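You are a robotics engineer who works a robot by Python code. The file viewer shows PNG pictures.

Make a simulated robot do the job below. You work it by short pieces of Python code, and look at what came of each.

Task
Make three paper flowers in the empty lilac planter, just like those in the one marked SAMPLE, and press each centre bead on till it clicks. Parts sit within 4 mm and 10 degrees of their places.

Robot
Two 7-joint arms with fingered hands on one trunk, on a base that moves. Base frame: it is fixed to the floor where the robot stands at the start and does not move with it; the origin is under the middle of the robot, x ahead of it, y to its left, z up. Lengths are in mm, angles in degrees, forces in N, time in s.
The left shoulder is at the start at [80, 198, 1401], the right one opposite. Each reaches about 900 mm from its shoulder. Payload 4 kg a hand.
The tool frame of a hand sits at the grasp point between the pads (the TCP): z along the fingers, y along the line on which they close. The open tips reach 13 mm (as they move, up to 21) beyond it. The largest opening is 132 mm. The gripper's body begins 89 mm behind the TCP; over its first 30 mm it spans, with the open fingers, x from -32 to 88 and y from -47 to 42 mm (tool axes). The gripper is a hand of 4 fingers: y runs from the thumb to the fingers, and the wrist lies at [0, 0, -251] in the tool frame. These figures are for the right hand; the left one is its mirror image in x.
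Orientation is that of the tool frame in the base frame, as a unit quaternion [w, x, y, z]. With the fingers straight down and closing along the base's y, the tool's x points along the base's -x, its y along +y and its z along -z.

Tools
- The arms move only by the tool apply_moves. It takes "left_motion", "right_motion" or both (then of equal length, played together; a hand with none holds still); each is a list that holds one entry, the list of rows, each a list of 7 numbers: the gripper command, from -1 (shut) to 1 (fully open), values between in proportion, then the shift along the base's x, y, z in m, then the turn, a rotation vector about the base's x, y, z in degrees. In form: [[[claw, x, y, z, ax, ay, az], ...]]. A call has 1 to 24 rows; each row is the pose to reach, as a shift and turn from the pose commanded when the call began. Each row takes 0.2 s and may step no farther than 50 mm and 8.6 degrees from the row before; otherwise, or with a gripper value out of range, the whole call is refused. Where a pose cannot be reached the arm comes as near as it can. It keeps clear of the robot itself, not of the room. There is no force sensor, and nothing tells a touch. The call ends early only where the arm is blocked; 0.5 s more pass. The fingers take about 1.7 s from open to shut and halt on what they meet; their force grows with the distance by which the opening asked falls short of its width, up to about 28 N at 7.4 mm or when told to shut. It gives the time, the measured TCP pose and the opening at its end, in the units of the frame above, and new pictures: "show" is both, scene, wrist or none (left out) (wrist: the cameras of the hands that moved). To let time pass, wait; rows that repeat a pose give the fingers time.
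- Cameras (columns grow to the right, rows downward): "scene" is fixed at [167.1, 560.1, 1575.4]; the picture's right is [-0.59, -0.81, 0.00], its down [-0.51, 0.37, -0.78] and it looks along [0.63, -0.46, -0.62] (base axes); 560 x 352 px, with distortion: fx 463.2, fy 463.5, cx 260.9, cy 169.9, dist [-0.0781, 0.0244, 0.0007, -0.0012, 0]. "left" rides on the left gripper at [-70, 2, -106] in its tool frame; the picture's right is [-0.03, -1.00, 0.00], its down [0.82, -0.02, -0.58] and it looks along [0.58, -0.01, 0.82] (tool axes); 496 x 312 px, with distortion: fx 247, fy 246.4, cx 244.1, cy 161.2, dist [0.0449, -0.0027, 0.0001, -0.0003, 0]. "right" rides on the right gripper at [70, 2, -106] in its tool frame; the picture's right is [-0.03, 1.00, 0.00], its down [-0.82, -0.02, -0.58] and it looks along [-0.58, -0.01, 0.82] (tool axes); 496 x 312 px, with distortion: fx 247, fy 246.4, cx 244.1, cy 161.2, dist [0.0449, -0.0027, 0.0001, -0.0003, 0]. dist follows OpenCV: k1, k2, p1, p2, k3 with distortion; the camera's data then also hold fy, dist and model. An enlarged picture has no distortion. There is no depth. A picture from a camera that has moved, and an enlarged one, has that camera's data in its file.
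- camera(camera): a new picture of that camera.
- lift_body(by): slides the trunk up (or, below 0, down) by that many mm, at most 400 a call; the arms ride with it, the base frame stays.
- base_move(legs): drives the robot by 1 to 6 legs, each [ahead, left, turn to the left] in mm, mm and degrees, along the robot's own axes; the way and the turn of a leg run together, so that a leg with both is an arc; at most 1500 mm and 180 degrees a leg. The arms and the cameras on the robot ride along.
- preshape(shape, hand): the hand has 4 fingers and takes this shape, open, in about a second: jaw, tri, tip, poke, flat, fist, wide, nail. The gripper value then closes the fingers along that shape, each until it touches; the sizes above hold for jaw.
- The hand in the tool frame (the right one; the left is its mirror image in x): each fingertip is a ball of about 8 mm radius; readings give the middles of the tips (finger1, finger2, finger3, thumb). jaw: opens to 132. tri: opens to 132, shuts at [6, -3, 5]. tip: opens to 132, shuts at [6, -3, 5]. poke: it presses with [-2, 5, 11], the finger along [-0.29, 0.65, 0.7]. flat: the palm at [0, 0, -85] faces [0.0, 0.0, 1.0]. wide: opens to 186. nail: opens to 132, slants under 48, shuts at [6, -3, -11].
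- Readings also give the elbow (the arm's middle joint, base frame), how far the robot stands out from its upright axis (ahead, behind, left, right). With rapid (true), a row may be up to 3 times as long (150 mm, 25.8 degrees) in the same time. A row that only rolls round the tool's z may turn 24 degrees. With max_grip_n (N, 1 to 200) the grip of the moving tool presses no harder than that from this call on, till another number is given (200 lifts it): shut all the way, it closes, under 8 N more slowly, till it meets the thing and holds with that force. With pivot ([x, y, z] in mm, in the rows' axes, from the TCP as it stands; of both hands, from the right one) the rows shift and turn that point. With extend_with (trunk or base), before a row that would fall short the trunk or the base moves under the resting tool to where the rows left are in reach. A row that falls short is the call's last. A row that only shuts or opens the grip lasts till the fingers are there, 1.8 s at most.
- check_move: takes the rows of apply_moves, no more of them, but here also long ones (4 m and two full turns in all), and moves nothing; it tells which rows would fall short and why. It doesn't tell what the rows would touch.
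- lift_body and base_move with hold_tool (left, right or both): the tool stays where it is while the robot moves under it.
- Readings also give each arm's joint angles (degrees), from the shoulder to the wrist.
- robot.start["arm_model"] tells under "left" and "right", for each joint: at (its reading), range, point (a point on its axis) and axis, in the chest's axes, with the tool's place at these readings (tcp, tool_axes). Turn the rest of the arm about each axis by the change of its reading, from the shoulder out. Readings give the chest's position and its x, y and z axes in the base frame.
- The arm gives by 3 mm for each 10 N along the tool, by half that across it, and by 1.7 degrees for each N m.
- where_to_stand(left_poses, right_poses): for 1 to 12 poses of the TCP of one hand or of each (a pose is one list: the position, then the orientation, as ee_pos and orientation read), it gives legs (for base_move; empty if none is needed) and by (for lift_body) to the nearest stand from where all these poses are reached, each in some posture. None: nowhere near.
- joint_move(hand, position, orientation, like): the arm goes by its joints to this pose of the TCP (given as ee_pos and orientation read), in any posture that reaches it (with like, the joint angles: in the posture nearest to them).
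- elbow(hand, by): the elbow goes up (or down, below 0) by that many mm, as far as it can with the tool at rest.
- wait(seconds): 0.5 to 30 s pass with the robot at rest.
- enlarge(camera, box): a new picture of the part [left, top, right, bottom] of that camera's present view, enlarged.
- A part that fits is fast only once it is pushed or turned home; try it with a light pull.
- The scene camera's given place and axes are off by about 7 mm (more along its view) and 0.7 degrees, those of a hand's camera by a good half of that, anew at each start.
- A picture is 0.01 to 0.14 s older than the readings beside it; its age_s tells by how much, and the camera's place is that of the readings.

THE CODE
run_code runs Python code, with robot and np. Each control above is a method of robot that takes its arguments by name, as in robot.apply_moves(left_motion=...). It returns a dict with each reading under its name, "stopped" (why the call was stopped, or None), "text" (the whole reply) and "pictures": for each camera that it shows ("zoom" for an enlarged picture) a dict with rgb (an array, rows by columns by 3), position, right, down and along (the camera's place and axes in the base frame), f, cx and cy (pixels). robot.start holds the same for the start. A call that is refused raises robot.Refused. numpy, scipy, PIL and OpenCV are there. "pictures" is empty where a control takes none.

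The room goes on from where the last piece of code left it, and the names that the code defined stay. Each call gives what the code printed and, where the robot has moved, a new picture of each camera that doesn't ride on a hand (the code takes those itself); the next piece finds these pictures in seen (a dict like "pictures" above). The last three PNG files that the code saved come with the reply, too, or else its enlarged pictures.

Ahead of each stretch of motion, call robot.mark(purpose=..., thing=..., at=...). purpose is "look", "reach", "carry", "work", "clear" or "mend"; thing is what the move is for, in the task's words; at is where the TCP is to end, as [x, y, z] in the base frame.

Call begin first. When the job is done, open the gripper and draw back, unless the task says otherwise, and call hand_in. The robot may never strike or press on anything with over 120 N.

Request:
begin()

```text
The code runs in /workdir/runs/start0.
time_s: 0.0
left_ee_pos: [346.4, 176.0, 1050.9]
left_orientation: [-0.001, 0.0, 1.0, 0.0]
left_finger_gap: 131.9
left_shape: jaw
left_fingertips: [[-17.6, 73.8, 4.3], [18.3, 74.1, 5.3], [18.5, -73.9, 4.9], [-17.6, -73.4, 4.5]]
left_joint angles: [-4.6, -59.5, 93.0, 83.6, 109.3, 160.2, -156.2]
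left_elbow: [58.5, 197.4, 1199.1]
right_ee_pos: [353.7, -160.4, 1051.1]
right_orientation: [0.001, 0.0, 1.0, -0.001]
right_finger_gap: 132.2
right_shape: jaw
right_fingertips: [[17.8, 73.7, 4.9], [-18.4, 73.6, 5.0], [-18.1, -73.9, 5.1], [17.7, -73.9, 4.9]]
right_joint angles: [-7.7, -56.8, 92.9, 81.2, 108.5, 161.0, 26.1]
right_elbow: [69.6, -198.1, 1195.5]
trunk travel left (down, up): [-811.0, 29.0]
robot x, y, heading: [3.6, -4.9, -0.0]
stands out: [441.0, 275.0, 275.0, 275.0]
chest position: [0.3, -0.9, 1401.2]
chest axes: [[1.0, 0.0, -0.0007], [0.0, 1.0, 0.0], [0.0007, 0.0, 1.0]]
at 0 s; pictures: scene
```

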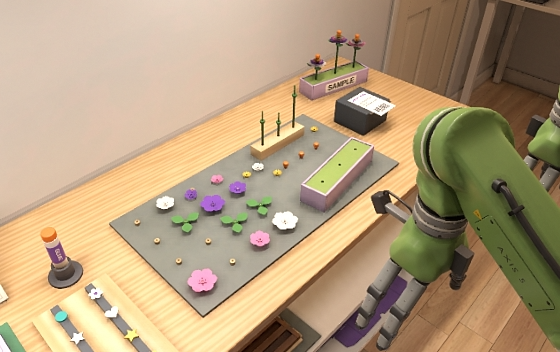

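```python
import json
print(robot.start.keys())
print(robot.start['text'])
print(robot.start['arm_model'])
from PIL import Image
for i,b in enumerate([[290,15,390,105],[235,75,335,185],[290,125,390,215]]):
    r=robot.enlarge(camera='scene',box=b)
    p=r['pictures']['zoom']
    print({k:(v if k!='rgb' else v.shape) for k,v in p.items()})
    Image.fromarray(p['rgb']).save(f'z{i}.png')
```

```text
dict_keys(['stopped', 'text', 'time_s', 'left_ee_pos', 'left_orientation', 'left_finger_gap', 'left_shape', 'left_fingertips', 'left_joint angles', 'left_elbow', 'right_ee_pos', 'right_orientation', 'right_finger_gap', 'right_shape', 'right_fingertips', 'right_joint angles', 'right_elbow', 'trunk travel left (down, up)', 'robot x, y, heading', 'stands out', 'chest position', 'chest axes', 'pictures', 'arm_model'])
time_s: 0.0
left_ee_pos: [346.4, 176.0, 1050.9]
left_orientation: [-0.001, 0.0, 1.0, 0.0]
left_finger_gap: 131.9
left_shape: jaw
left_fingertips: [[-17.6, 73.8, 4.3], [18.3, 74.1, 5.3], [18.5, -73.9, 4.9], [-17.6, -73.4, 4.5]]
left_joint angles: [-4.6, -59.5, 93.0, 83.6, 109.3, 160.2, -156.2]
left_elbow: [58.5, 197.4, 1199.1]
right_ee_pos: [353.7, -160.4, 1051.1]
right_orientation: [0.001, 0.0, 1.0, -0.001]
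right_finger_gap: 132.2
right_shape: jaw
right_fingertips: [[17.8, 73.7, 4.9], [-18.4, 73.6, 5.0], [-18.1, -73.9, 5.1], [17.7, -73.9, 4.9]]
right_joint angles: [-7.7, -56.8, 92.9, 81.2, 108.5, 161.0, 26.1]
right_elbow: [69.6, -198.1, 1195.5]
trunk travel left (down, up): [-811.0, 29.0]
robot x, y, heading: [3.6, -4.9, -0.0]
stands out: [441.0, 275.0, 275.0, 275.0]
chest position: [0.3, -0.9, 1401.2]
chest axes: [[1.0, 0.0, -0.0007], [0.0, 1.0, 0.0], [0.0007, 0.0, 1.0]]
{'left': {'at': [-4.57, -59.53, 93.04, 83.59, 109.25, 160.19, -156.17], 'range': [[-107.0, 107.0], [-66.0, 124.0], [-26.0, 95.0], [2.0, 147.0], [-164.0, 164.0], [-164.0, 164.0], [-172.0, 172.0]], 'point': [[78.9, 197.5, 100.2], [79.0, 197.5, 0.2], [-65.2, 209.0, -85.1], [57.2, 199.3, -205.1], [160.2, 191.0, -192.6], [344.3, 176.3, -98.0], [344.3, 176.3, -168.0]], 'axis': [[-0.0007, 0.0, 1.0], [-0.0797, -0.9968, -0.0001], [-0.0797, -0.9968, -0.0001], [-0.0797, -0.9968, -0.0001], [-0.887, 0.0709, -0.4562], [-0.7927, 0.3497, 0.4993], [-0.001, 0.0002, 1.0]], 'slides': [False, False, False, False, False, False, False], 'tcp': [344.5, 176.3, -349.3], 'tool_axes': [[-1.0, -0.0002, -0.001], [-0.0002, 1.0, -0.0002], [0.001, -0.0002, -1.0]]}, 'right': {'at': [-7.66, -56.78, 92.88, 81.24, 108.47, 161.05, 26.12], 'range': [[-107.0, 107.0], [-66.0, 124.0], [-26.0, 95.0], [2.0, 147.0], [-164.0, 164.0], [-164.0, 164.0], [-172.0, 172.0]], 'point': [[78.9, -197.5, 100.2], [79.0, -197.5, 0.2], [-60.2, -216.3, -91.9], [66.8, -199.2, -206.3], [169.2, -185.4, -193.4], [351.8, -160.9, -98.0], [351.8, -160.9, -168.0]], 'axis': [[0.0007, 0.0, -1.0], [0.1333, -0.9911, 0.0001], [0.1333, -0.9911, 0.0001], [0.1333, -0.9911, 0.0001], [0.8801, 0.1184, 0.4598], [0.7779, 0.3814, -0.4994], [0.0009, 0.0002, -1.0]], 'slides': [False, False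, False, False, False, False, False], 'tcp': [352.0, -160.8, -349.3], 'tool_axes': [[-1.0, 0.0, -0.0009], [0.0, 1.0, 0.0002], [0.0009, 0.0002, -1.0]]}}
{'position': array([ 167.1,  560.1, 1575.4]), 'right': array([-0.5864, -0.81  ,  0.    ]), 'down': array([-0.5055,  0.3659, -0.7814]), 'along': array([ 0.6329, -0.4582, -0.6241]), 'f': 1755.3, 'cx': -24.0, 'cy': 596.2, 'age_s': 0.038, 'rgb': (350, 560, 3)}
{'position': array([ 167.1,  560.1, 1575.4]), 'right': array([-0.5864, -0.81  ,  0.    ]), 'down': array([-0.5055,  0.3659, -0.7814]), 'along': array([ 0.6329, -0.4582, -0.6241]), 'f': 1466.0, 'cx': 203.0, 'cy': 302.1, 'age_s': 0.038, 'rgb': (350, 560, 3)}
{'position': array([ 167.1,  560.1, 1575.4]), 'right': array([-0.5864, -0.81  ,  0.    ]), 'down': array([-0.5055,  0.3659, -0.7814]), 'along': array([ 0.6329, -0.4582, -0.6241]), 'f': 1789.8, 'cx': -27.9, 'cy': 174.7, 'age_s': 0.038, 'rgb': (350, 560, 3)}
at 0 s; pictures: z0.png, z1.png, z2.png
```

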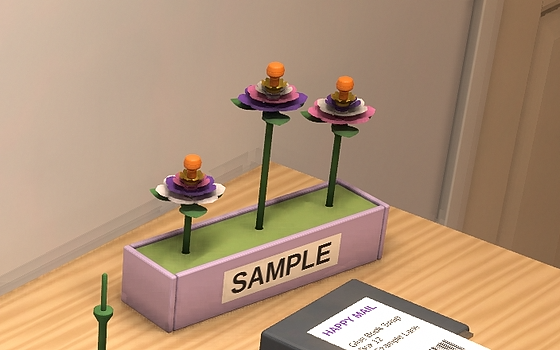

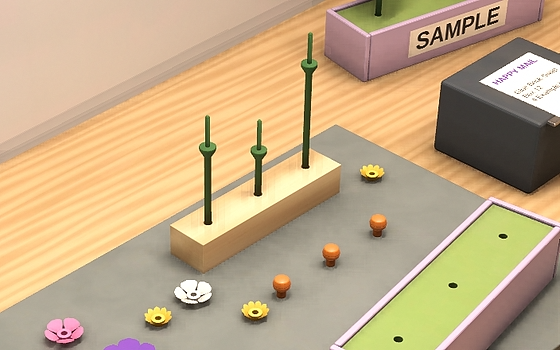

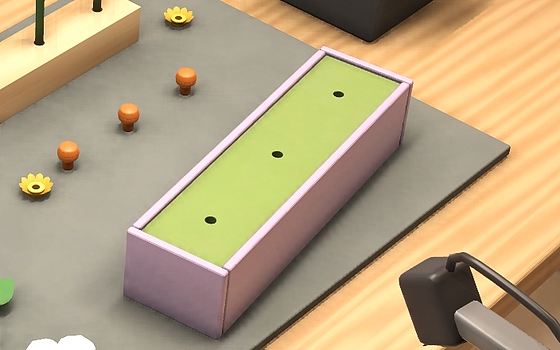

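```python
def zoom(cam,b,name=None,up=2):
    r=robot.enlarge(camera=cam,box=b)
    p=r['pictures']['zoom']
    if name:
        im=Image.fromarray(p['rgb']); im=im.resize((im.width*up,im.height*up),Image.LANCZOS); im.save(name)
    return p
Z={}
Z['s1']=zoom('scene',[300,45,340,75],'z0.png')
Z['s2']=zoom('scene',[322,24,372,56],'z1.png')
Z['s3']=zoom('scene',[120,160,310,300],'z2.png')
for k in Z: print(Z[k]['f'],Z[k]['rgb'].shape)
```

```text
5286.3 (350, 560, 3)
4889.4 (350, 560, 3)
1146.3 (350, 560, 3)
at 0 s; pictures: z0.png, z1.png, z2.png
```

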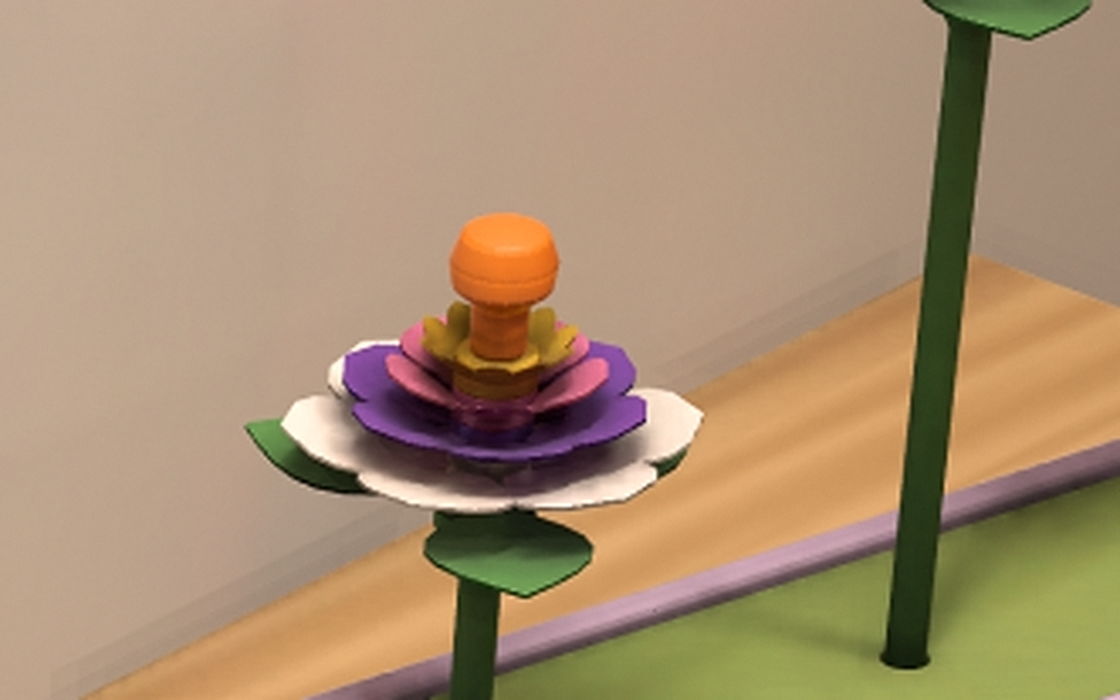

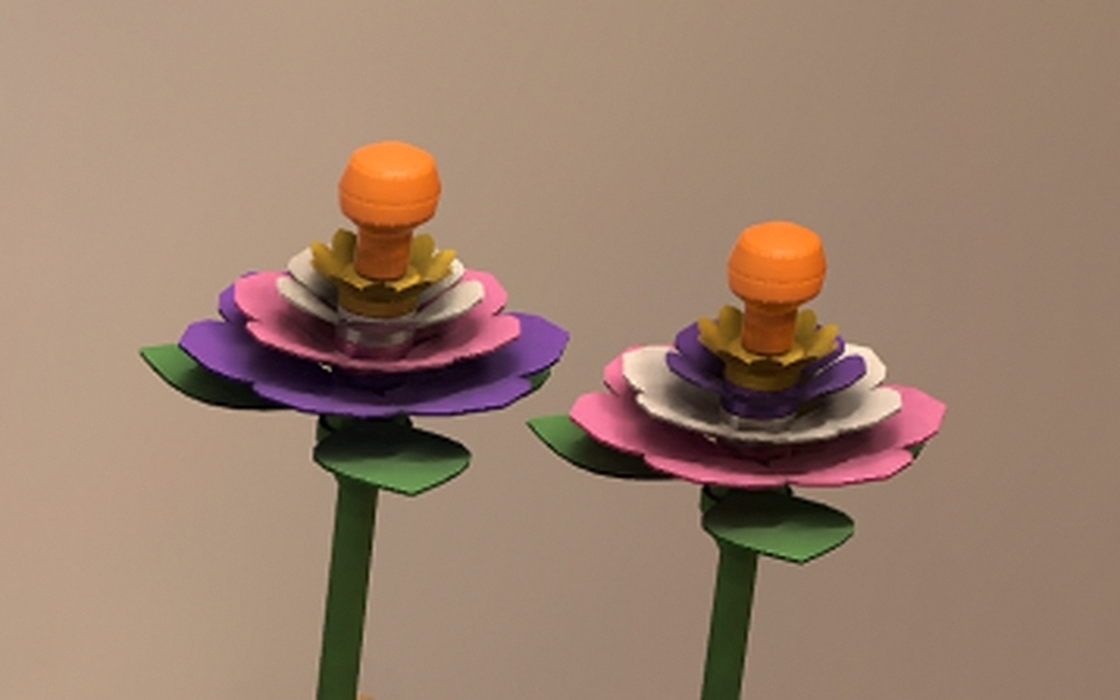

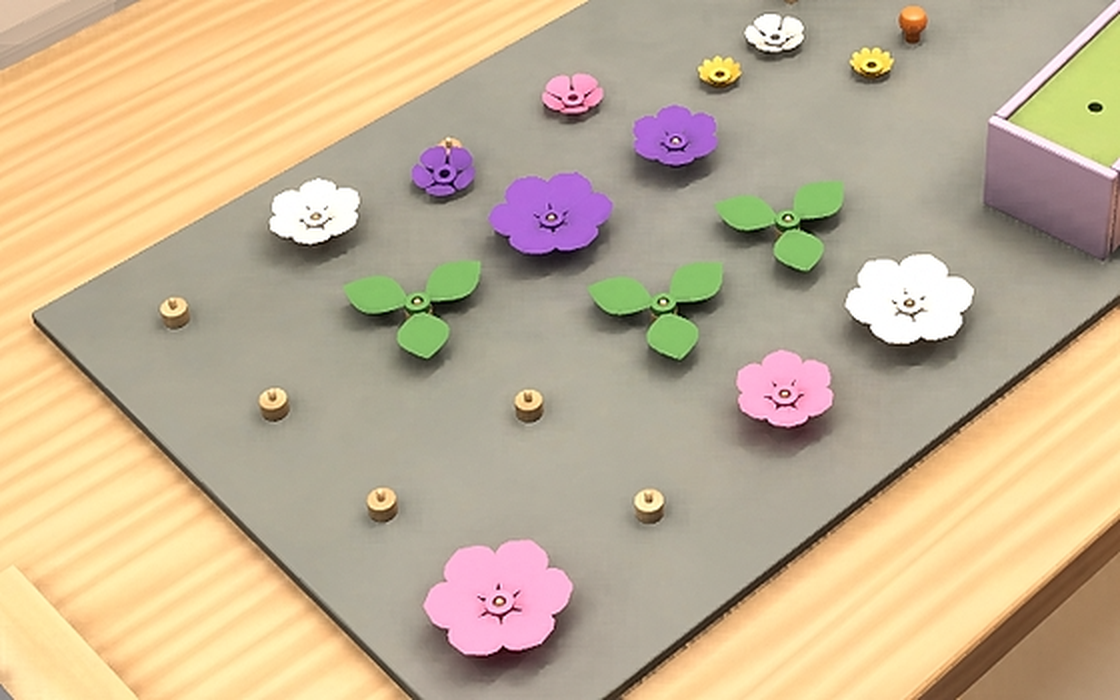

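```python
C0={}
for c in ['left','right','scene']:
    r=robot.camera(camera=c)
    p=r['pictures'][c]; C0[c]=p
    print({k:(v if k!='rgb' else v.shape) for k,v in p.items()})
    im=Image.fromarray(p['rgb']); im=im.resize((im.width*2,im.height*2),Image.LANCZOS); im.save(c+'.png')
```

```text
{'position': array([ 416. ,  176.5, 1158. ]), 'right': array([ 2.660e-02, -9.997e-01, -5.000e-04]), 'down': array([-0.8156, -0.022 ,  0.5782]), 'along': array([-0.578 , -0.0149, -0.8159]), 'f': 247.0, 'cx': 244.1, 'cy': 161.2, 'fy': 246.4, 'dist': array([ 0.0449, -0.0027,  0.0001, -0.0003,  0.    ]), 'model': 'radial', 'age_s': 0.029, 'rgb': (312, 496, 3)}
{'position': array([ 284.1, -159.8, 1158. ]), 'right': array([ 2.630e-02,  9.997e-01, -3.000e-04]), 'down': array([ 0.8164, -0.0212,  0.5771]), 'along': array([ 0.5769, -0.0154, -0.8167]), 'f': 247.0, 'cx': 244.1, 'cy': 161.2, 'fy': 246.4, 'dist': array([ 0.0449, -0.0027,  0.0001, -0.0003,  0.    ]), 'model': 'radial', 'age_s': 0.039, 'rgb': (312, 496, 3)}
{'position': array([ 167.1,  560.1, 1575.4]), 'right': array([-0.5864, -0.81  ,  0.    ]), 'down': array([-0.5055,  0.3659, -0.7814]), 'along': array([ 0.6329, -0.4582, -0.6241]), 'f': 463.2, 'cx': 260.9, 'cy': 169.9, 'fy': 463.5, 'dist': array([-0.0781,  0.0244,  0.0007, -0.0012,  0.    ]), 'model': 'radial', 'age_s': 0.038, 'rgb': (352, 560, 3)}
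at 0 s; pictures: left.png, right.png, scene.png
```

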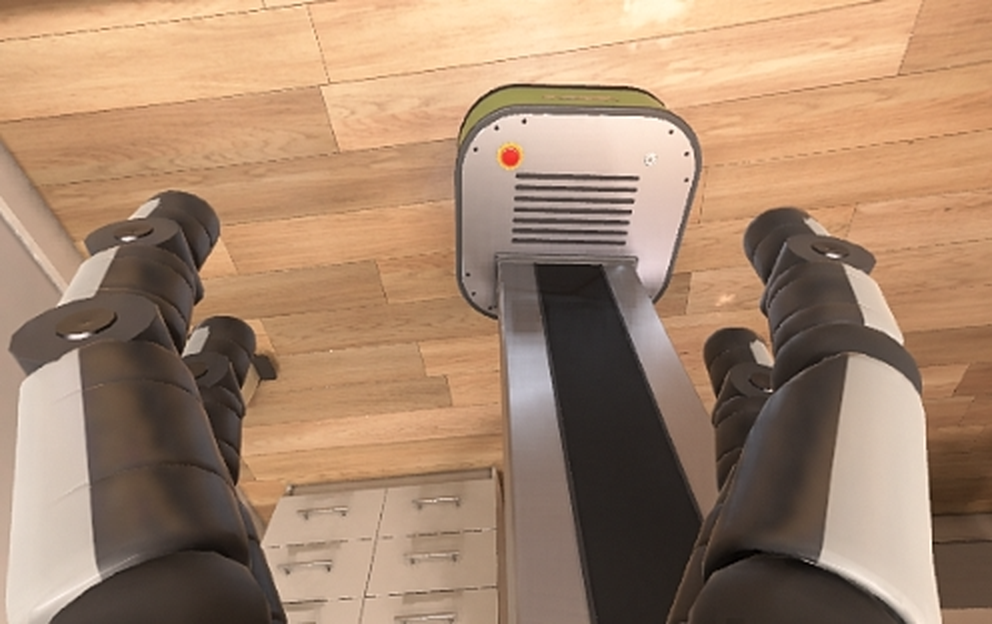

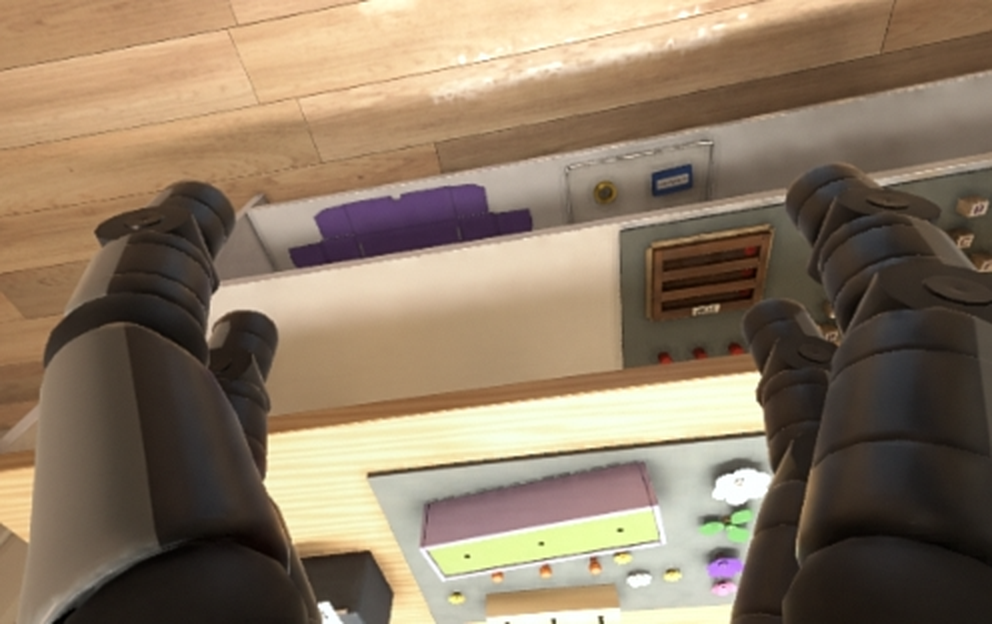

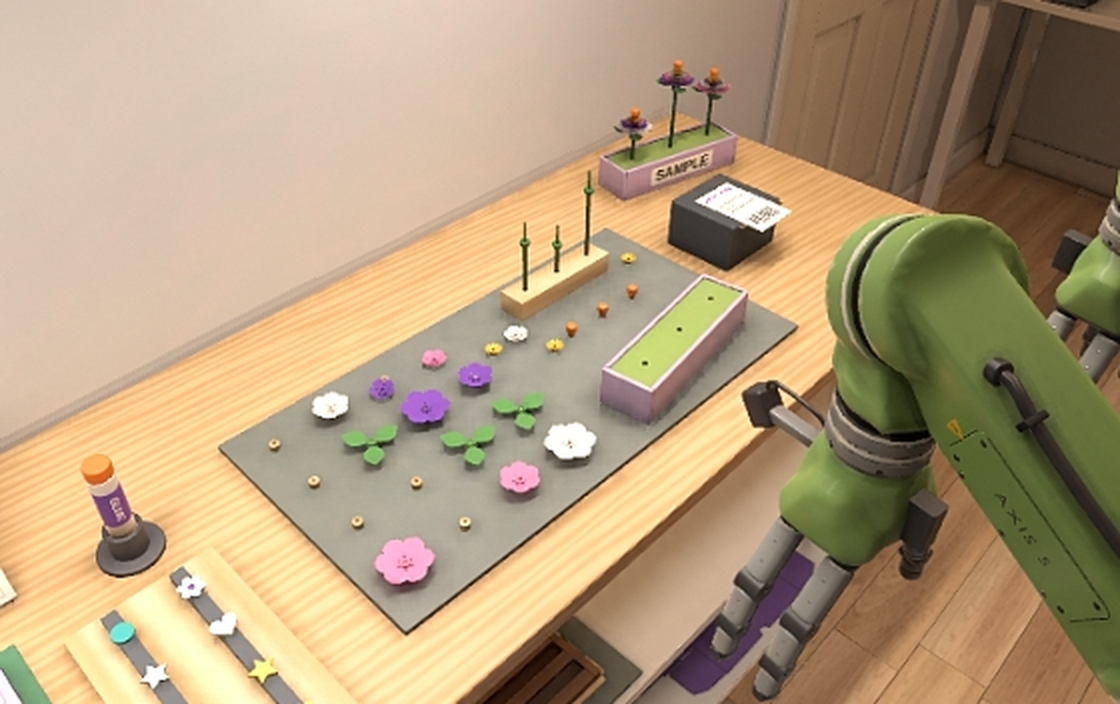

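```python
import cv2
from scipy.spatial.transform import Rotation as Rot
def ray(p,u,v):
    if 'dist' in p and p.get('dist') is not None:
        K=np.array([[p['f'],0,p['cx']],[0,p.get('fy',p['f']),p['cy']],[0,0,1]])
        x,y=cv2.undistortPoints(np.array([[[u,v]]],float),K,np.array(p['dist'],float))[0,0]
    else:
        x,y=(u-p['cx'])/p['f'],(v-p['cy'])/p['f']
    d=x*np.array(p['right'])+y*np.array(p['down'])+np.array(p['along'])
    return np.array(p['position'],float),d/np.linalg.norm(d)
def onz(p,u,v,z):
    o,d=ray(p,u,v); return o+d*(z-o[2])/d[2]
def proj(p,X):
    d=np.array(X,float)-p['position']; z=d@p['along']; x=d@p['right']/z; y=d@p['down']/z
    if 'dist' in p and p.get('dist') is not None:
        k1,k2,p1,p2,k3=p['dist']; r2=x*x+y*y; s=1+k1*r2+k2*r2*r2+k3*r2**3
        x,y=x*s+2*p1*x*y+p2*(r2+2*x*x), y*s+p1*(r2+2*y*y)+2*p2*x*y
    return np.array([p['f']*x+p['cx'],p.get('fy',p['f'])*y+p['cy']])
def tri(rays):
    A=np.zeros((3,3));b=np.zeros(3)
    for o,d in rays:
        M=np.eye(3)-np.outer(d,d);A+=M;b+=M@o
    X=np.linalg.solve(A,b)
    return X,[float(np.linalg.norm(np.cross(X-o,d))) for o,d in rays]
Z['r1']=zoom('right',[200,225,340,312],'z0.png')
Z['r2']=zoom('right',[290,220,400,312],'z1.png')
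Z['s4']=zoom('scene',[235,110,385,210],'z2.png')
```

```text
at 0 s; pictures: z0.png, z1.png, z2.png
```

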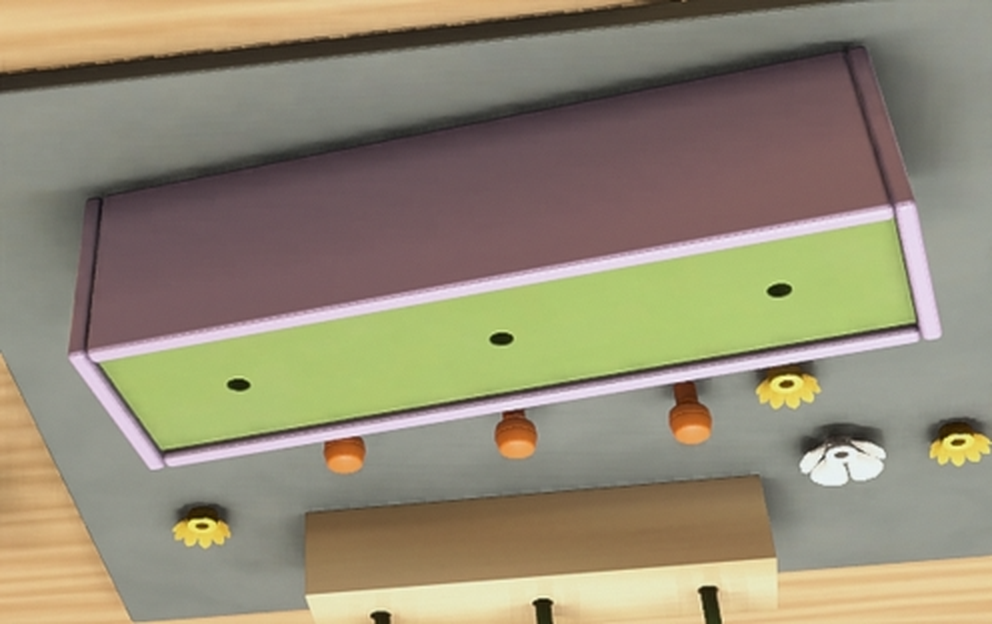

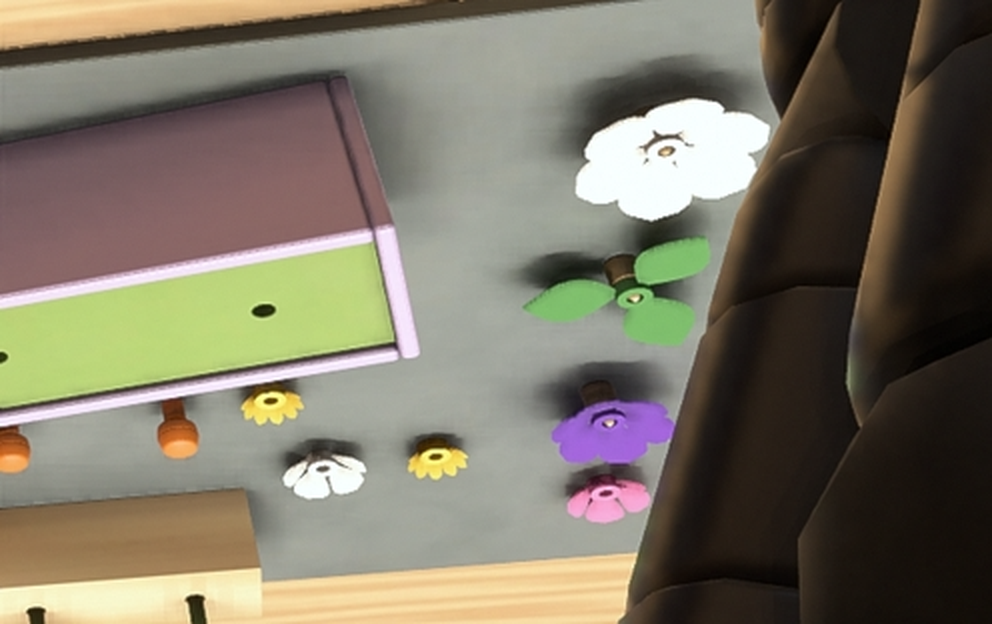

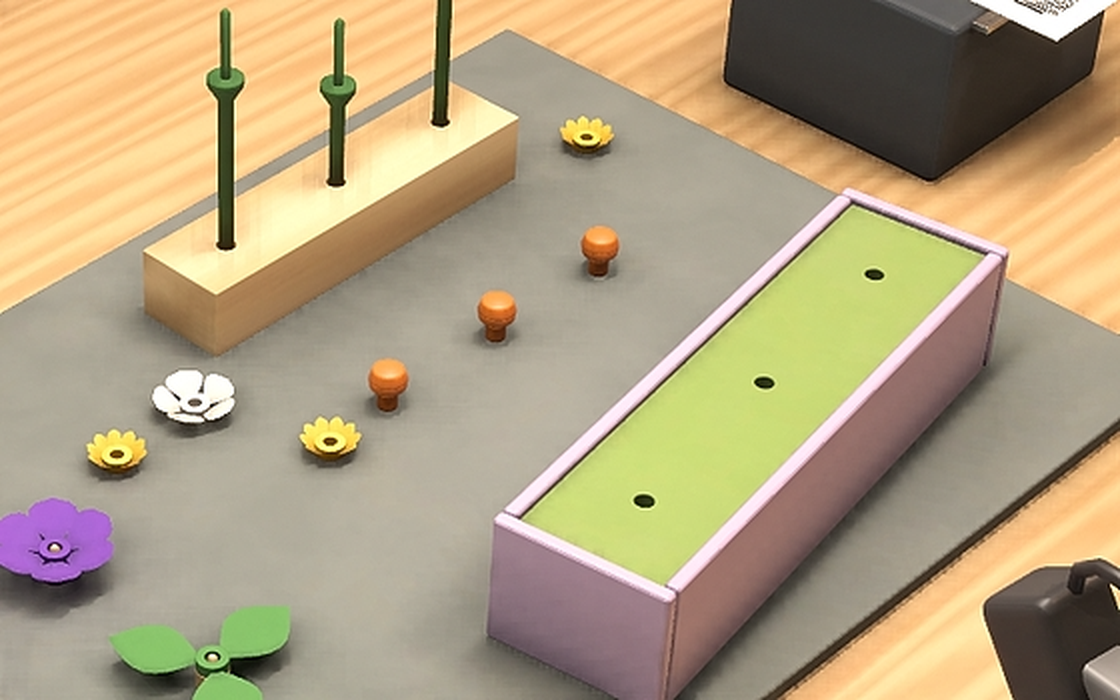

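```python
def R2(p,u,v,up=2): return ray(p,(u+.5)/up-.5,(v+.5)/up-.5)
np.set_printoptions(precision=1,suppress=True,linewidth=160)
prs={'holeL':[('r1',779,290),('s4',644,501)],'holeM':[('r1',501,339),('s4',764,382)],'holeR':[('r1',238,384),('s4',874,274)],
'y3':[('r1',202,526),('s4',586,137)],'y2':[('r1',787,384),('s4',330,441)],'y1':[('r1',959,442),('s4',117,454)],'ws':[('r1',842,454),('s4',195,402)],
'b1':[('r1',690,423),('s4',388,377)],'b2':[('r1',516,438),('s4',497,309)],'b3':[('r1',345,453),('s4',600,244)],
'st1':[('r1',708,590),('s4',226,245)],'st2':[('r1',543,603),('s4',336,182)],'st3':[('r1',380,615),('s4',441,122)],
'blockcorner_bot':[('r1',761,476),('s4',216,356)],'blockcorner_top':[('r1',777,558),('s4',217,294)],
'pm':[('r2',610,423),('s4',55,547)],'leaf':[('r2',634,298),('s4',212,657)],'wl':[('r2',667,152),('s3',909,303)],'ps':[('r2',606,493),('s3',573,97)],
'plcorner_bot':[('r1',864,46),('s3',1113,259)],'plcorner_top':[('r1',940,337),('s4',495,516)]}
P0={}
for k,v in prs.items():
    X,e=tri([R2(Z[a],u,w) for a,u,w in v]); P0[k]=X; print(k,X,np.array(e))
```

```text
holeL [751.6 -41.5 873. ] [5.8 5.8]
holeM [ 776.4 -119.8  872.1] [6.1 6.1]
holeR [ 801.5 -198.8  870.5] [6.2 6.2]
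y3 [ 987.  -224.   821.8] [5.9 5.9]
y2 [885.2 -11.8 825.5] [5.8 5.8]
y1 [925.4  55.7 825.4] [5.6 5.6]
ws [933.8  14.6 825. ] [5.8 5.8]
b1 [895.  -46.1 833.6] [5.8 5.8]
b2 [ 904.4 -106.6  833.1] [5.8 5.8]
b3 [ 914.4 -167.4  832.4] [5.9 5.9]
st1 [981.4 -33.9 849.6] [5.4 5.4]
st2 [991.1 -94.5 849.2] [5.5 5.5]
st3 [1001.  -155.8  848.5] [5.6 5.6]
blockcorner_bot [956.5 -11.4 820.9] [5.7 5.7]
blockcorner_top [956.5 -11.7 850.4] [5.6 5.6]
pm [886.8 108.1 834.2] [5.4 5.4]
leaf [808.3  96.8 834.8] [5.4 5.4]
wl [728.9  86.1 836.6] [5.6 5.6]
ps [954.3 126.3 825.1] [5.5 5.5]
plcorner_bot [701.6 -13.7 828.4] [6.1 6.1]
plcorner_top [772.    6.8 876.1] [6.1 6.1]
at 0 s; pictures: none, as the robot has not moved
```

```python
def Z2(p,u,v,z,up=2): return onz(p,(u+.5)/up-.5,(v+.5)/up-.5,z)
S=C0['scene']
pts={'matFL':(408,630,820),'matFR':(797,326,820),'matBL':(220,447,820),'matBR':(606,230,820),'edge1':(572,610,818),'edge2':(740,450,818),'edge3':(470,700,818),'edge4':(925,212,818),'tabBR':(680,115,818),'glue':(130,548,820),'printerFL':(727,267,818),'printerBL':(669,244,818),
'sampL':(633,158,868),'sampM':(671,147,868),'sampR':(708,134,868)}
for k,(u,v,z) in pts.items(): print(k,Z2(S,u,v,z))
pts={'pinkL':(499,601,835),'pinkM':(785,394,835),'whiteL':(909,303,835),'leaf1':(417,301,835),'leaf2':(663,302,835),'leaf3':(788,218,835),'purpL':(551,217,835),'purpM':(676,141,835),'whiteM':(316,216,835),'purpS':(445,174,825),'pinkS':(573,97,825)}
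for k,(u,v,z) in pts.items(): P0[k]=Z2(Z['s3'],u,v,z); print(k,P0[k])
Z['a']=zoom('scene',[165,175,258,233],'z0.png',3)
Z['b']=zoom('scene',[240,78,333,136+30],'z1.png',3)
Z['c']=zoom('scene',[215,190,308,250],'z2.png',3)
```

```text
matFL [641.6 349.7 820. ]
matFR [ 741.8 -311.5  820. ]
matBL [977.9 402.2 820. ]
matBR [1077.8 -258.3  820. ]
edge1 [569.6 209.4 818. ]
edge2 [625.6 -80.2 818. ]
edge3 [548.  341.5 818. ]
edge4 [ 822.4 -719.3  818. ]
tabBR [1315.5 -642.2  818. ]
glue [892.5 534.9 820. ]
printerFL [ 898.7 -339.1  818. ]
printerBL [ 994.  -312.4  818. ]
sampL [1164.7 -385.5  868. ]
sampM [1157.5 -463.6  868. ]
sampR [1156.6 -549.6  868. ]
pinkL [701.3 316.4 835. ]
pinkM [724.6 159.3 835. ]
whiteL [736.8  81.  835. ]
leaf1 [869.1 261.5 835. ]
leaf2 [803.  171.2 835. ]
leaf3 [815.1  92.3 835. ]
purpL [881.5 183.  835. ]
purpM [892.6 104.4 835. ]
whiteM [947.5 272.9 835. ]
purpS [948.3 203.9 825. ]
pinkS [961.8 121.9 825. ]
at 0 s; pictures: z0.png, z1.png, z2.png
```

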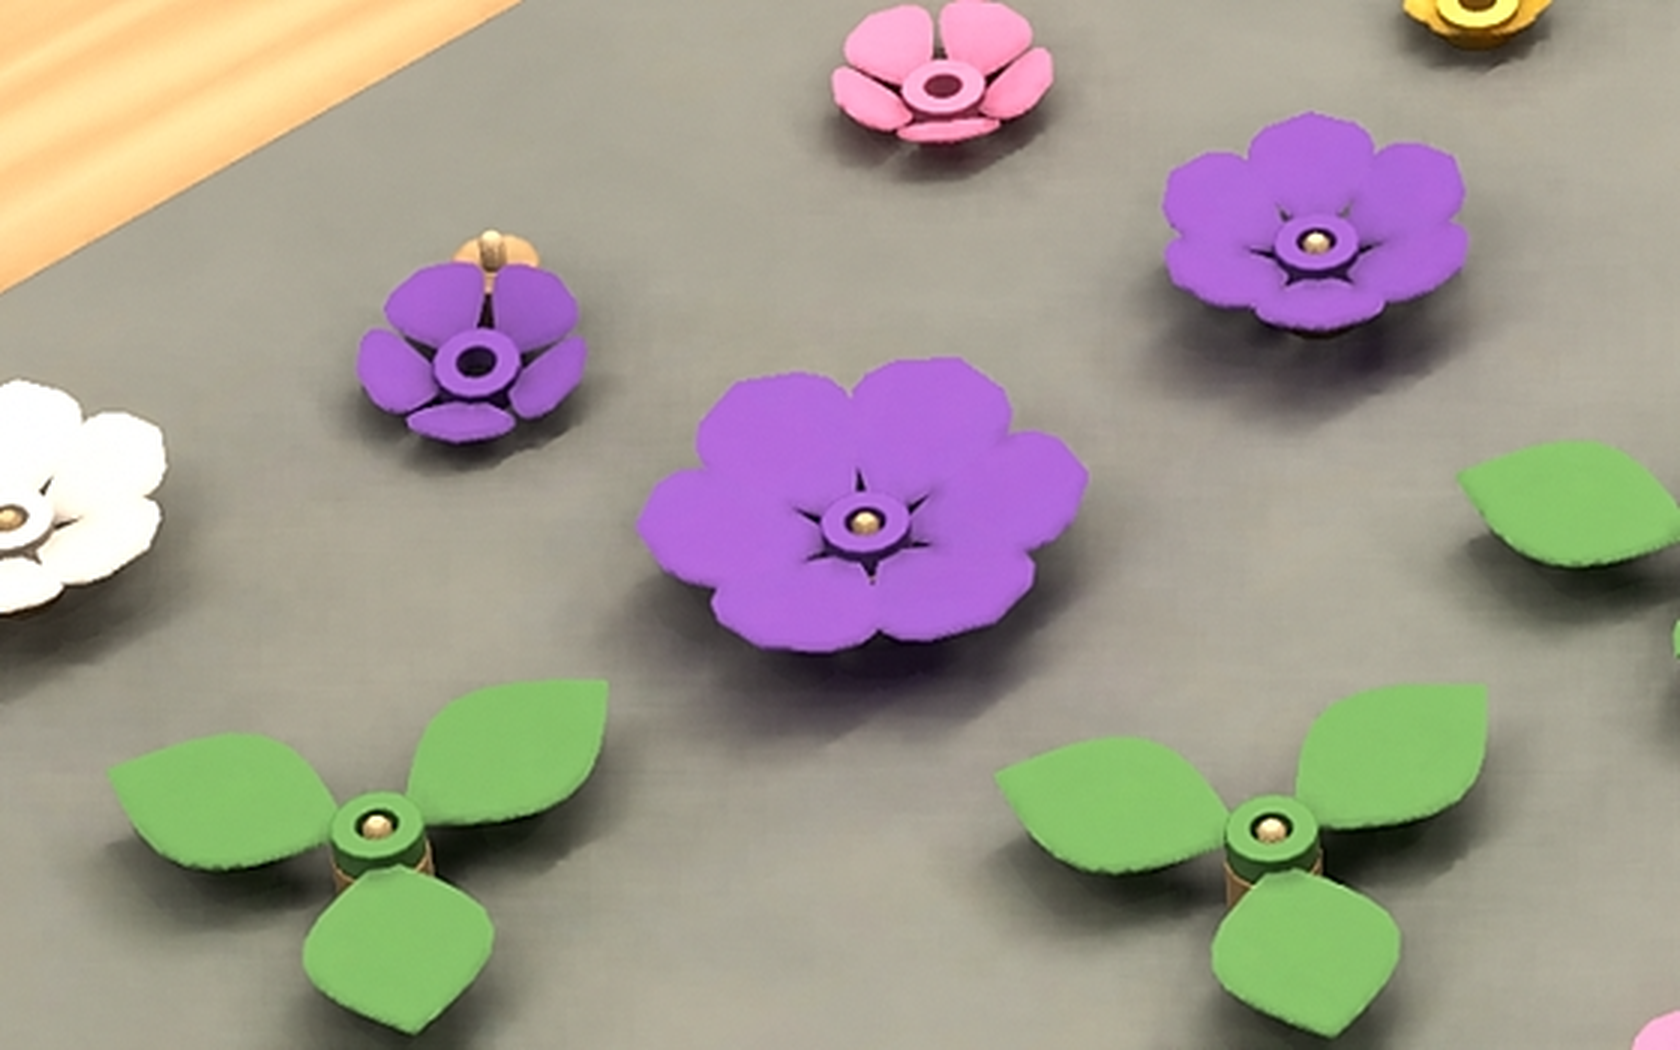

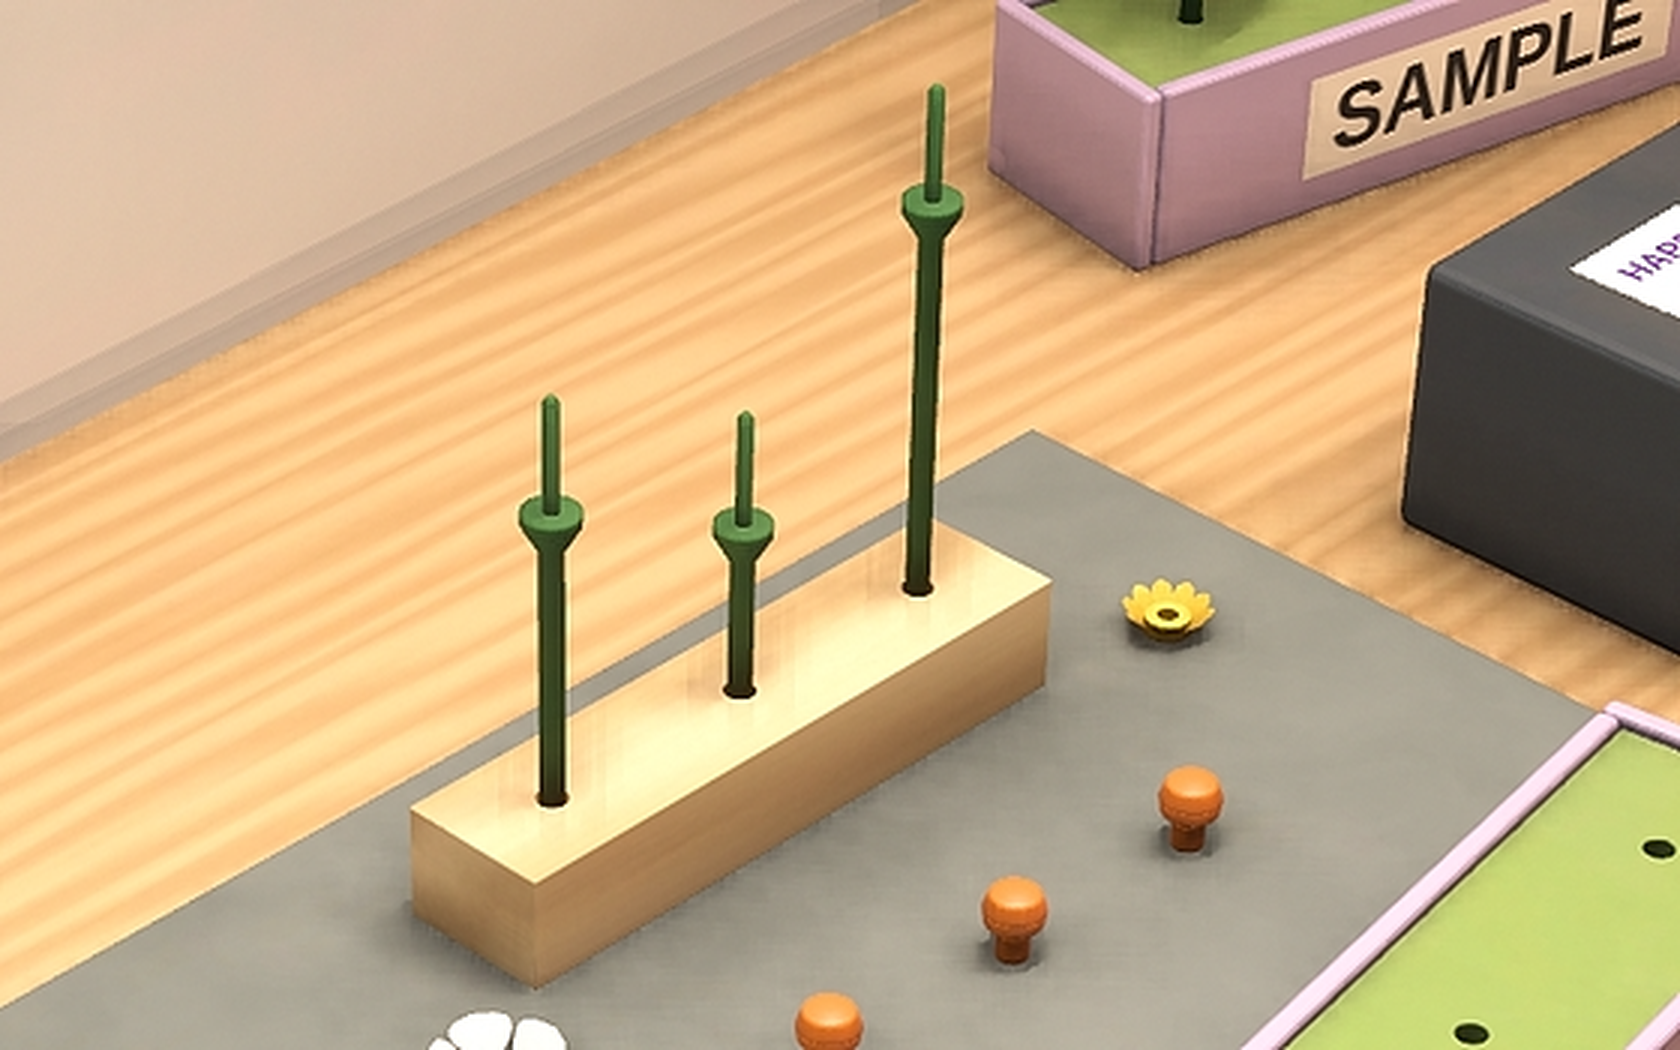

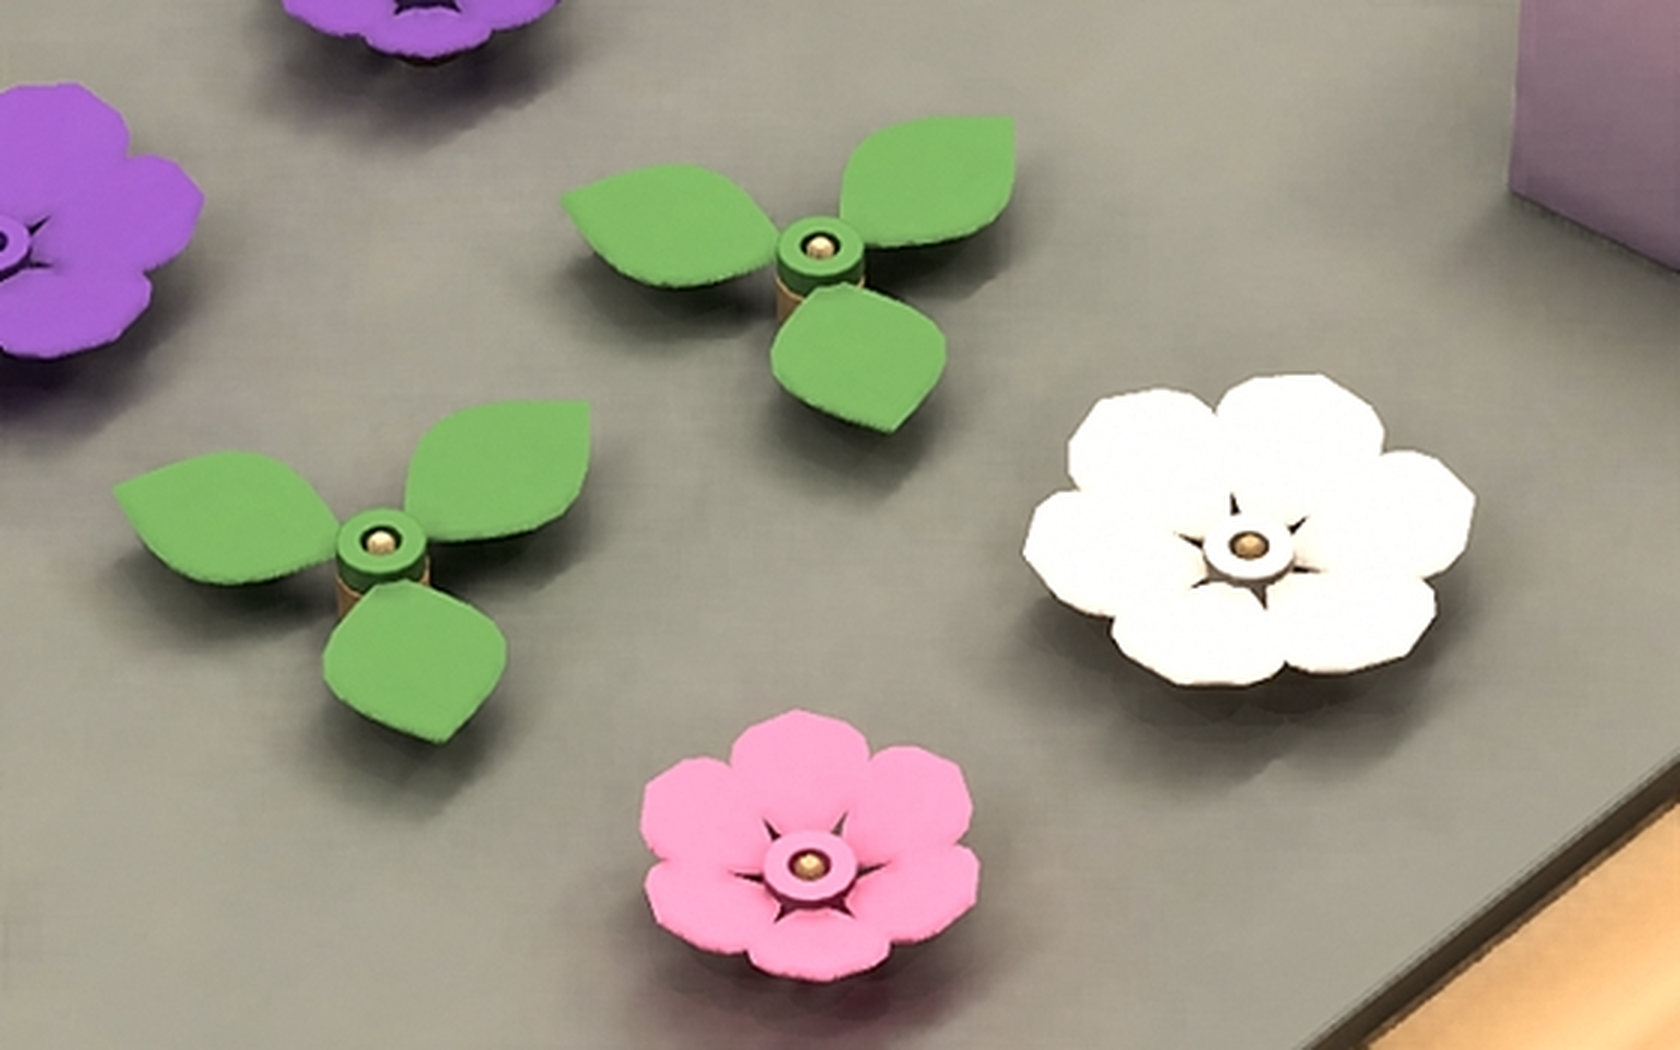

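```python
def scale(p,X,up=3): return ((np.array(X)-p['position'])@p['along'])/p['f']/up
print('a',scale(Z['a'],P0['purpL']),scale(Z['a'],P0['leaf1']),scale(Z['a'],P0['pinkS']),scale(Z['a'],P0['purpM']))
s=scale(Z['a'],P0['purpL']); print('large dia',452*s,'hub',88*s,'hole',40*s)
s=scale(Z['a'],P0['pinkS']); print('small dia',222*s,'hub',84*s,'hole',37*s)
s=scale(Z['a'],P0['purpM']); print('med width',305*s)
s=scale(Z['b'],P0['st1']+[0,0,80]); print('stem',27*s,'pin',18*s,'collar',64*s,'hole',32*s)
s=scale(Z['b'],P0['b2']); print('bead',66*s,'neck',35*s)
s=scale(Z['b'],P0['y3']); print('yellow',93*s,'hub',48*s,'hole',21*s)
s=scale(Z['b'],P0['holeR']); print('plhole',33*s)
def height(p,base,top,z0,up=3):
    B=Z2(p,*base,z0,up); o,d=R2(p,*top,up)
    X,e=tri([(o,d),(B,np.array([0,0,1.]))]); return B,X[2]-z0,e[0]
for nm,b,c,t in [('st1',(552,798),(551,513),(550,394)),('st2',(739,690),(743,523),(745,411)),('st3',(918,588),(933,201),(936,84))]:
    print(nm,height(Z['b'],b,c,850),height(Z['b'],b,t,850)[1])
print('bead',height(Z['b'],(1012,955),(1014,890),820))
def pol(p,c,pts,z0,z1,up=3):
    C=Z2(p,*c,z0,up)
    out=[]
    for q in pts:
        X=Z2(p,*q,z1,up)-C; out.append((round(np.hypot(X[0],X[1]),1),round(np.degrees(np.arctan2(X[1],X[0])),1)))
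    return out
for dz in [0,3,6,9]:
    print(dz,'leaf',pol(Z['a'],(377,826),[(108,772),(607,681),(415,1034)],835,835+dz))
    print(dz,'large',pol(Z['a'],(865,522),[(851,398),(1010,434),(1030,550),(878,632),(715,588),(702,470)],835,835+dz))
    print(dz,'med',pol(Z['c'],(809,864),[(733,765),(868,757),(962,845),(888,942),(750,952),(657,860)],835,835+dz))
```

```text
a 0.13038361277967836 0.12512447987518963 0.14058598911675152 0.13553790747967548
large dia 58.933392976414616 hub 11.473757924611697 hole 5.215344511187134
small dia 31.210089583918837 hub 11.809223085807128 hole 5.201681597319806
med width 41.33906178130102
stem 5.846119880569563 pin 3.8974132537130415 collar 13.85746934653526 hole 6.92873467326763
bead 14.828804247041512 neck 7.86375982797656
yellow 22.807913849666658 hub 11.77182650305376 hole 5.15017409508602
plhole 7.136689337269193
st1 (array([988.5, -39.4, 850. ]), np.float64(76.26623011108416), 0.18555386440228797) 106.41518885707194
st2 (array([ 998. , -100.2,  850. ]), np.float64(45.958171308785495), 0.0781822066966737) 75.64079524321824
st3 (array([1007. , -161.1,  850. ]), np.float64(104.73405439303883), 0.5752591442085778) 134.36612821365304
bead (array([ 911.5, -112.8,  820. ]), np.float64(18.32858806481761), 0.2709636330094935)
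0 leaf [(np.float64(36.4), np.float64(38.8)), (np.float64(36.8), np.float64(-80.9)), (np.float64(36.8), np.float64(158.5))]
0 large [(np.float64(24.4), np.float64(-26.9)), (np.float64(24.6), np.float64(-82.1)), (np.float64(22.5), np.float64(-139.6)), (np.float64(21.0), np.float64(153.3)), (np.float64(22.2), np.float64(88.4)), (np.float64(24.4), np.float64(29.8))]
0 med [(np.float64(19.2), np.float64(-6.2)), (np.float64(19.5), np.float64(-58.0)), (np.float64(19.2), np.float64(-116.4)), (np.float64(16.1), np.float64(-178.9)), (np.float64(16.2), np.float64(117.8)), (np.float64(18.8), np.float64(52.1))]
3 leaf [(np.float64(34.9), np.float64(43.3)), (np.float64(35.1), np.float64(-85.1)), (np.float64(39.8), np.float64(158.4))]
3 large [(np.float64(21.1), np.float64(-26.8)), (np.float64(22.7), np.float64(-88.8)), (np.float64(23.8), np.float64(-146.9)), (np.float64(24.2), np.float64(153.1)), (np.float64(23.7), np.float64(95.5)), (np.float64(22.7), np.float64(36.8))]
3 med [(np.float64(16.8), np.float64(-1.5)), (np.float64(16.9), np.float64(-61.6)), (np.float64(18.9), np.float64(-124.8)), (np.float64(18.3), np.float64(175.9)), (np.float64(18.6), np.float64(121.6)), (np.float64(18.8), np.float64(60.6))]
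6 leaf [(np.float64(33.6), np.float64(48.2)), (np.float64(33.6), np.float64(-89.8)), (np.float64(42.7), np.float64(158.3))]
6 large [(np.float64(17.7), np.float64(-26.6)), (np.float64(21.2), np.float64(-96.5)), (np.float64(25.5), np.float64(-153.4)), (np.float64(27.4), np.float64(153.0)), (np.float64(25.6), np.float64(101.6)), (np.float64(21.4), np.float64(44.8))]
6 med [(np.float64(14.5), np.float64(4.7)), (np.float64(14.4), np.float64(-66.5)), (np.float64(19.0), np.float64(-133.2)), (np.float64(20.7), np.float64(171.8)), (np.float64(21.2), np.float64(124.5)), (np.float64(19.3), np.float64(68.8))]
9 leaf [(np.float64(32.6), np.float64(53.3)), (np.float64(32.4), np.float64(-94.9)), (np.float64(45.6), np.float64(158.2))]
9 large [(np.float64(14.3), np.float64(-26.3)), (np.float64(20.2), np.float64(-105.3)), (np.float64(27.4), np.float64(-159.0)), (np.float64(30.6), np.float64(152.9)), (np.float64(27.7), np.float64(106.9)), (np.float64(20.6), np.float64(53.6))]
9 med [(np.float64(12.4), np.float64(13.1)), (np.float64(12.0), np.float64(-73.4)), (np.float64(19.5), np.float64(-141.4)), (np.float64(23.1), np.float64(168.6)), (np.float64(23.7), np.float64(126.8)), (np.float64(20.1), np.float64(76.6))]
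at 0 s; pictures: none, as the robot has not moved
```

```python
Z['d']=zoom('scene',[288,22,382,100],'z0.png',3)
Z['lf']=zoom('left',[0,80,180,200],'z1.png',2)
def Q(yaw):
    R=Rot.from_euler('z',yaw,degrees=True)*Rot.from_quat([0,1,0,0])
    x,y,z,w=R.as_quat(); return [float(w),float(x),float(y),float(z)]
def pose(X,yaw): return [float(a) for a in X]+Q(yaw)
A=[pose([981,-34,945],-48),pose([1001,-156,1020],-48),pose([987,-224,835],-48),pose([752,-41,930],-48),pose([801,-199,960],-48)]
B=[pose([940,277,840],-48),pose([695,320,840],-48),pose([954,126,835],-48),pose([752,-41,930],-48),pose([801,-199,960],-48)]
for L in [A,B,A+B[:3]]:
    r=robot.where_to_stand(left_poses=L); print(r['text'])
```

```text
legs: [[300.0, -225.0, 0.0], [0.0, 0.0, -60.0]]
by: -100.0
legs: [[300.0, 0.0, 0.0], [0.0, 0.0, -30.0]]
by: -100.0
legs: None
by: None
at 0 s; pictures: scene, z0.png, z1.png
```

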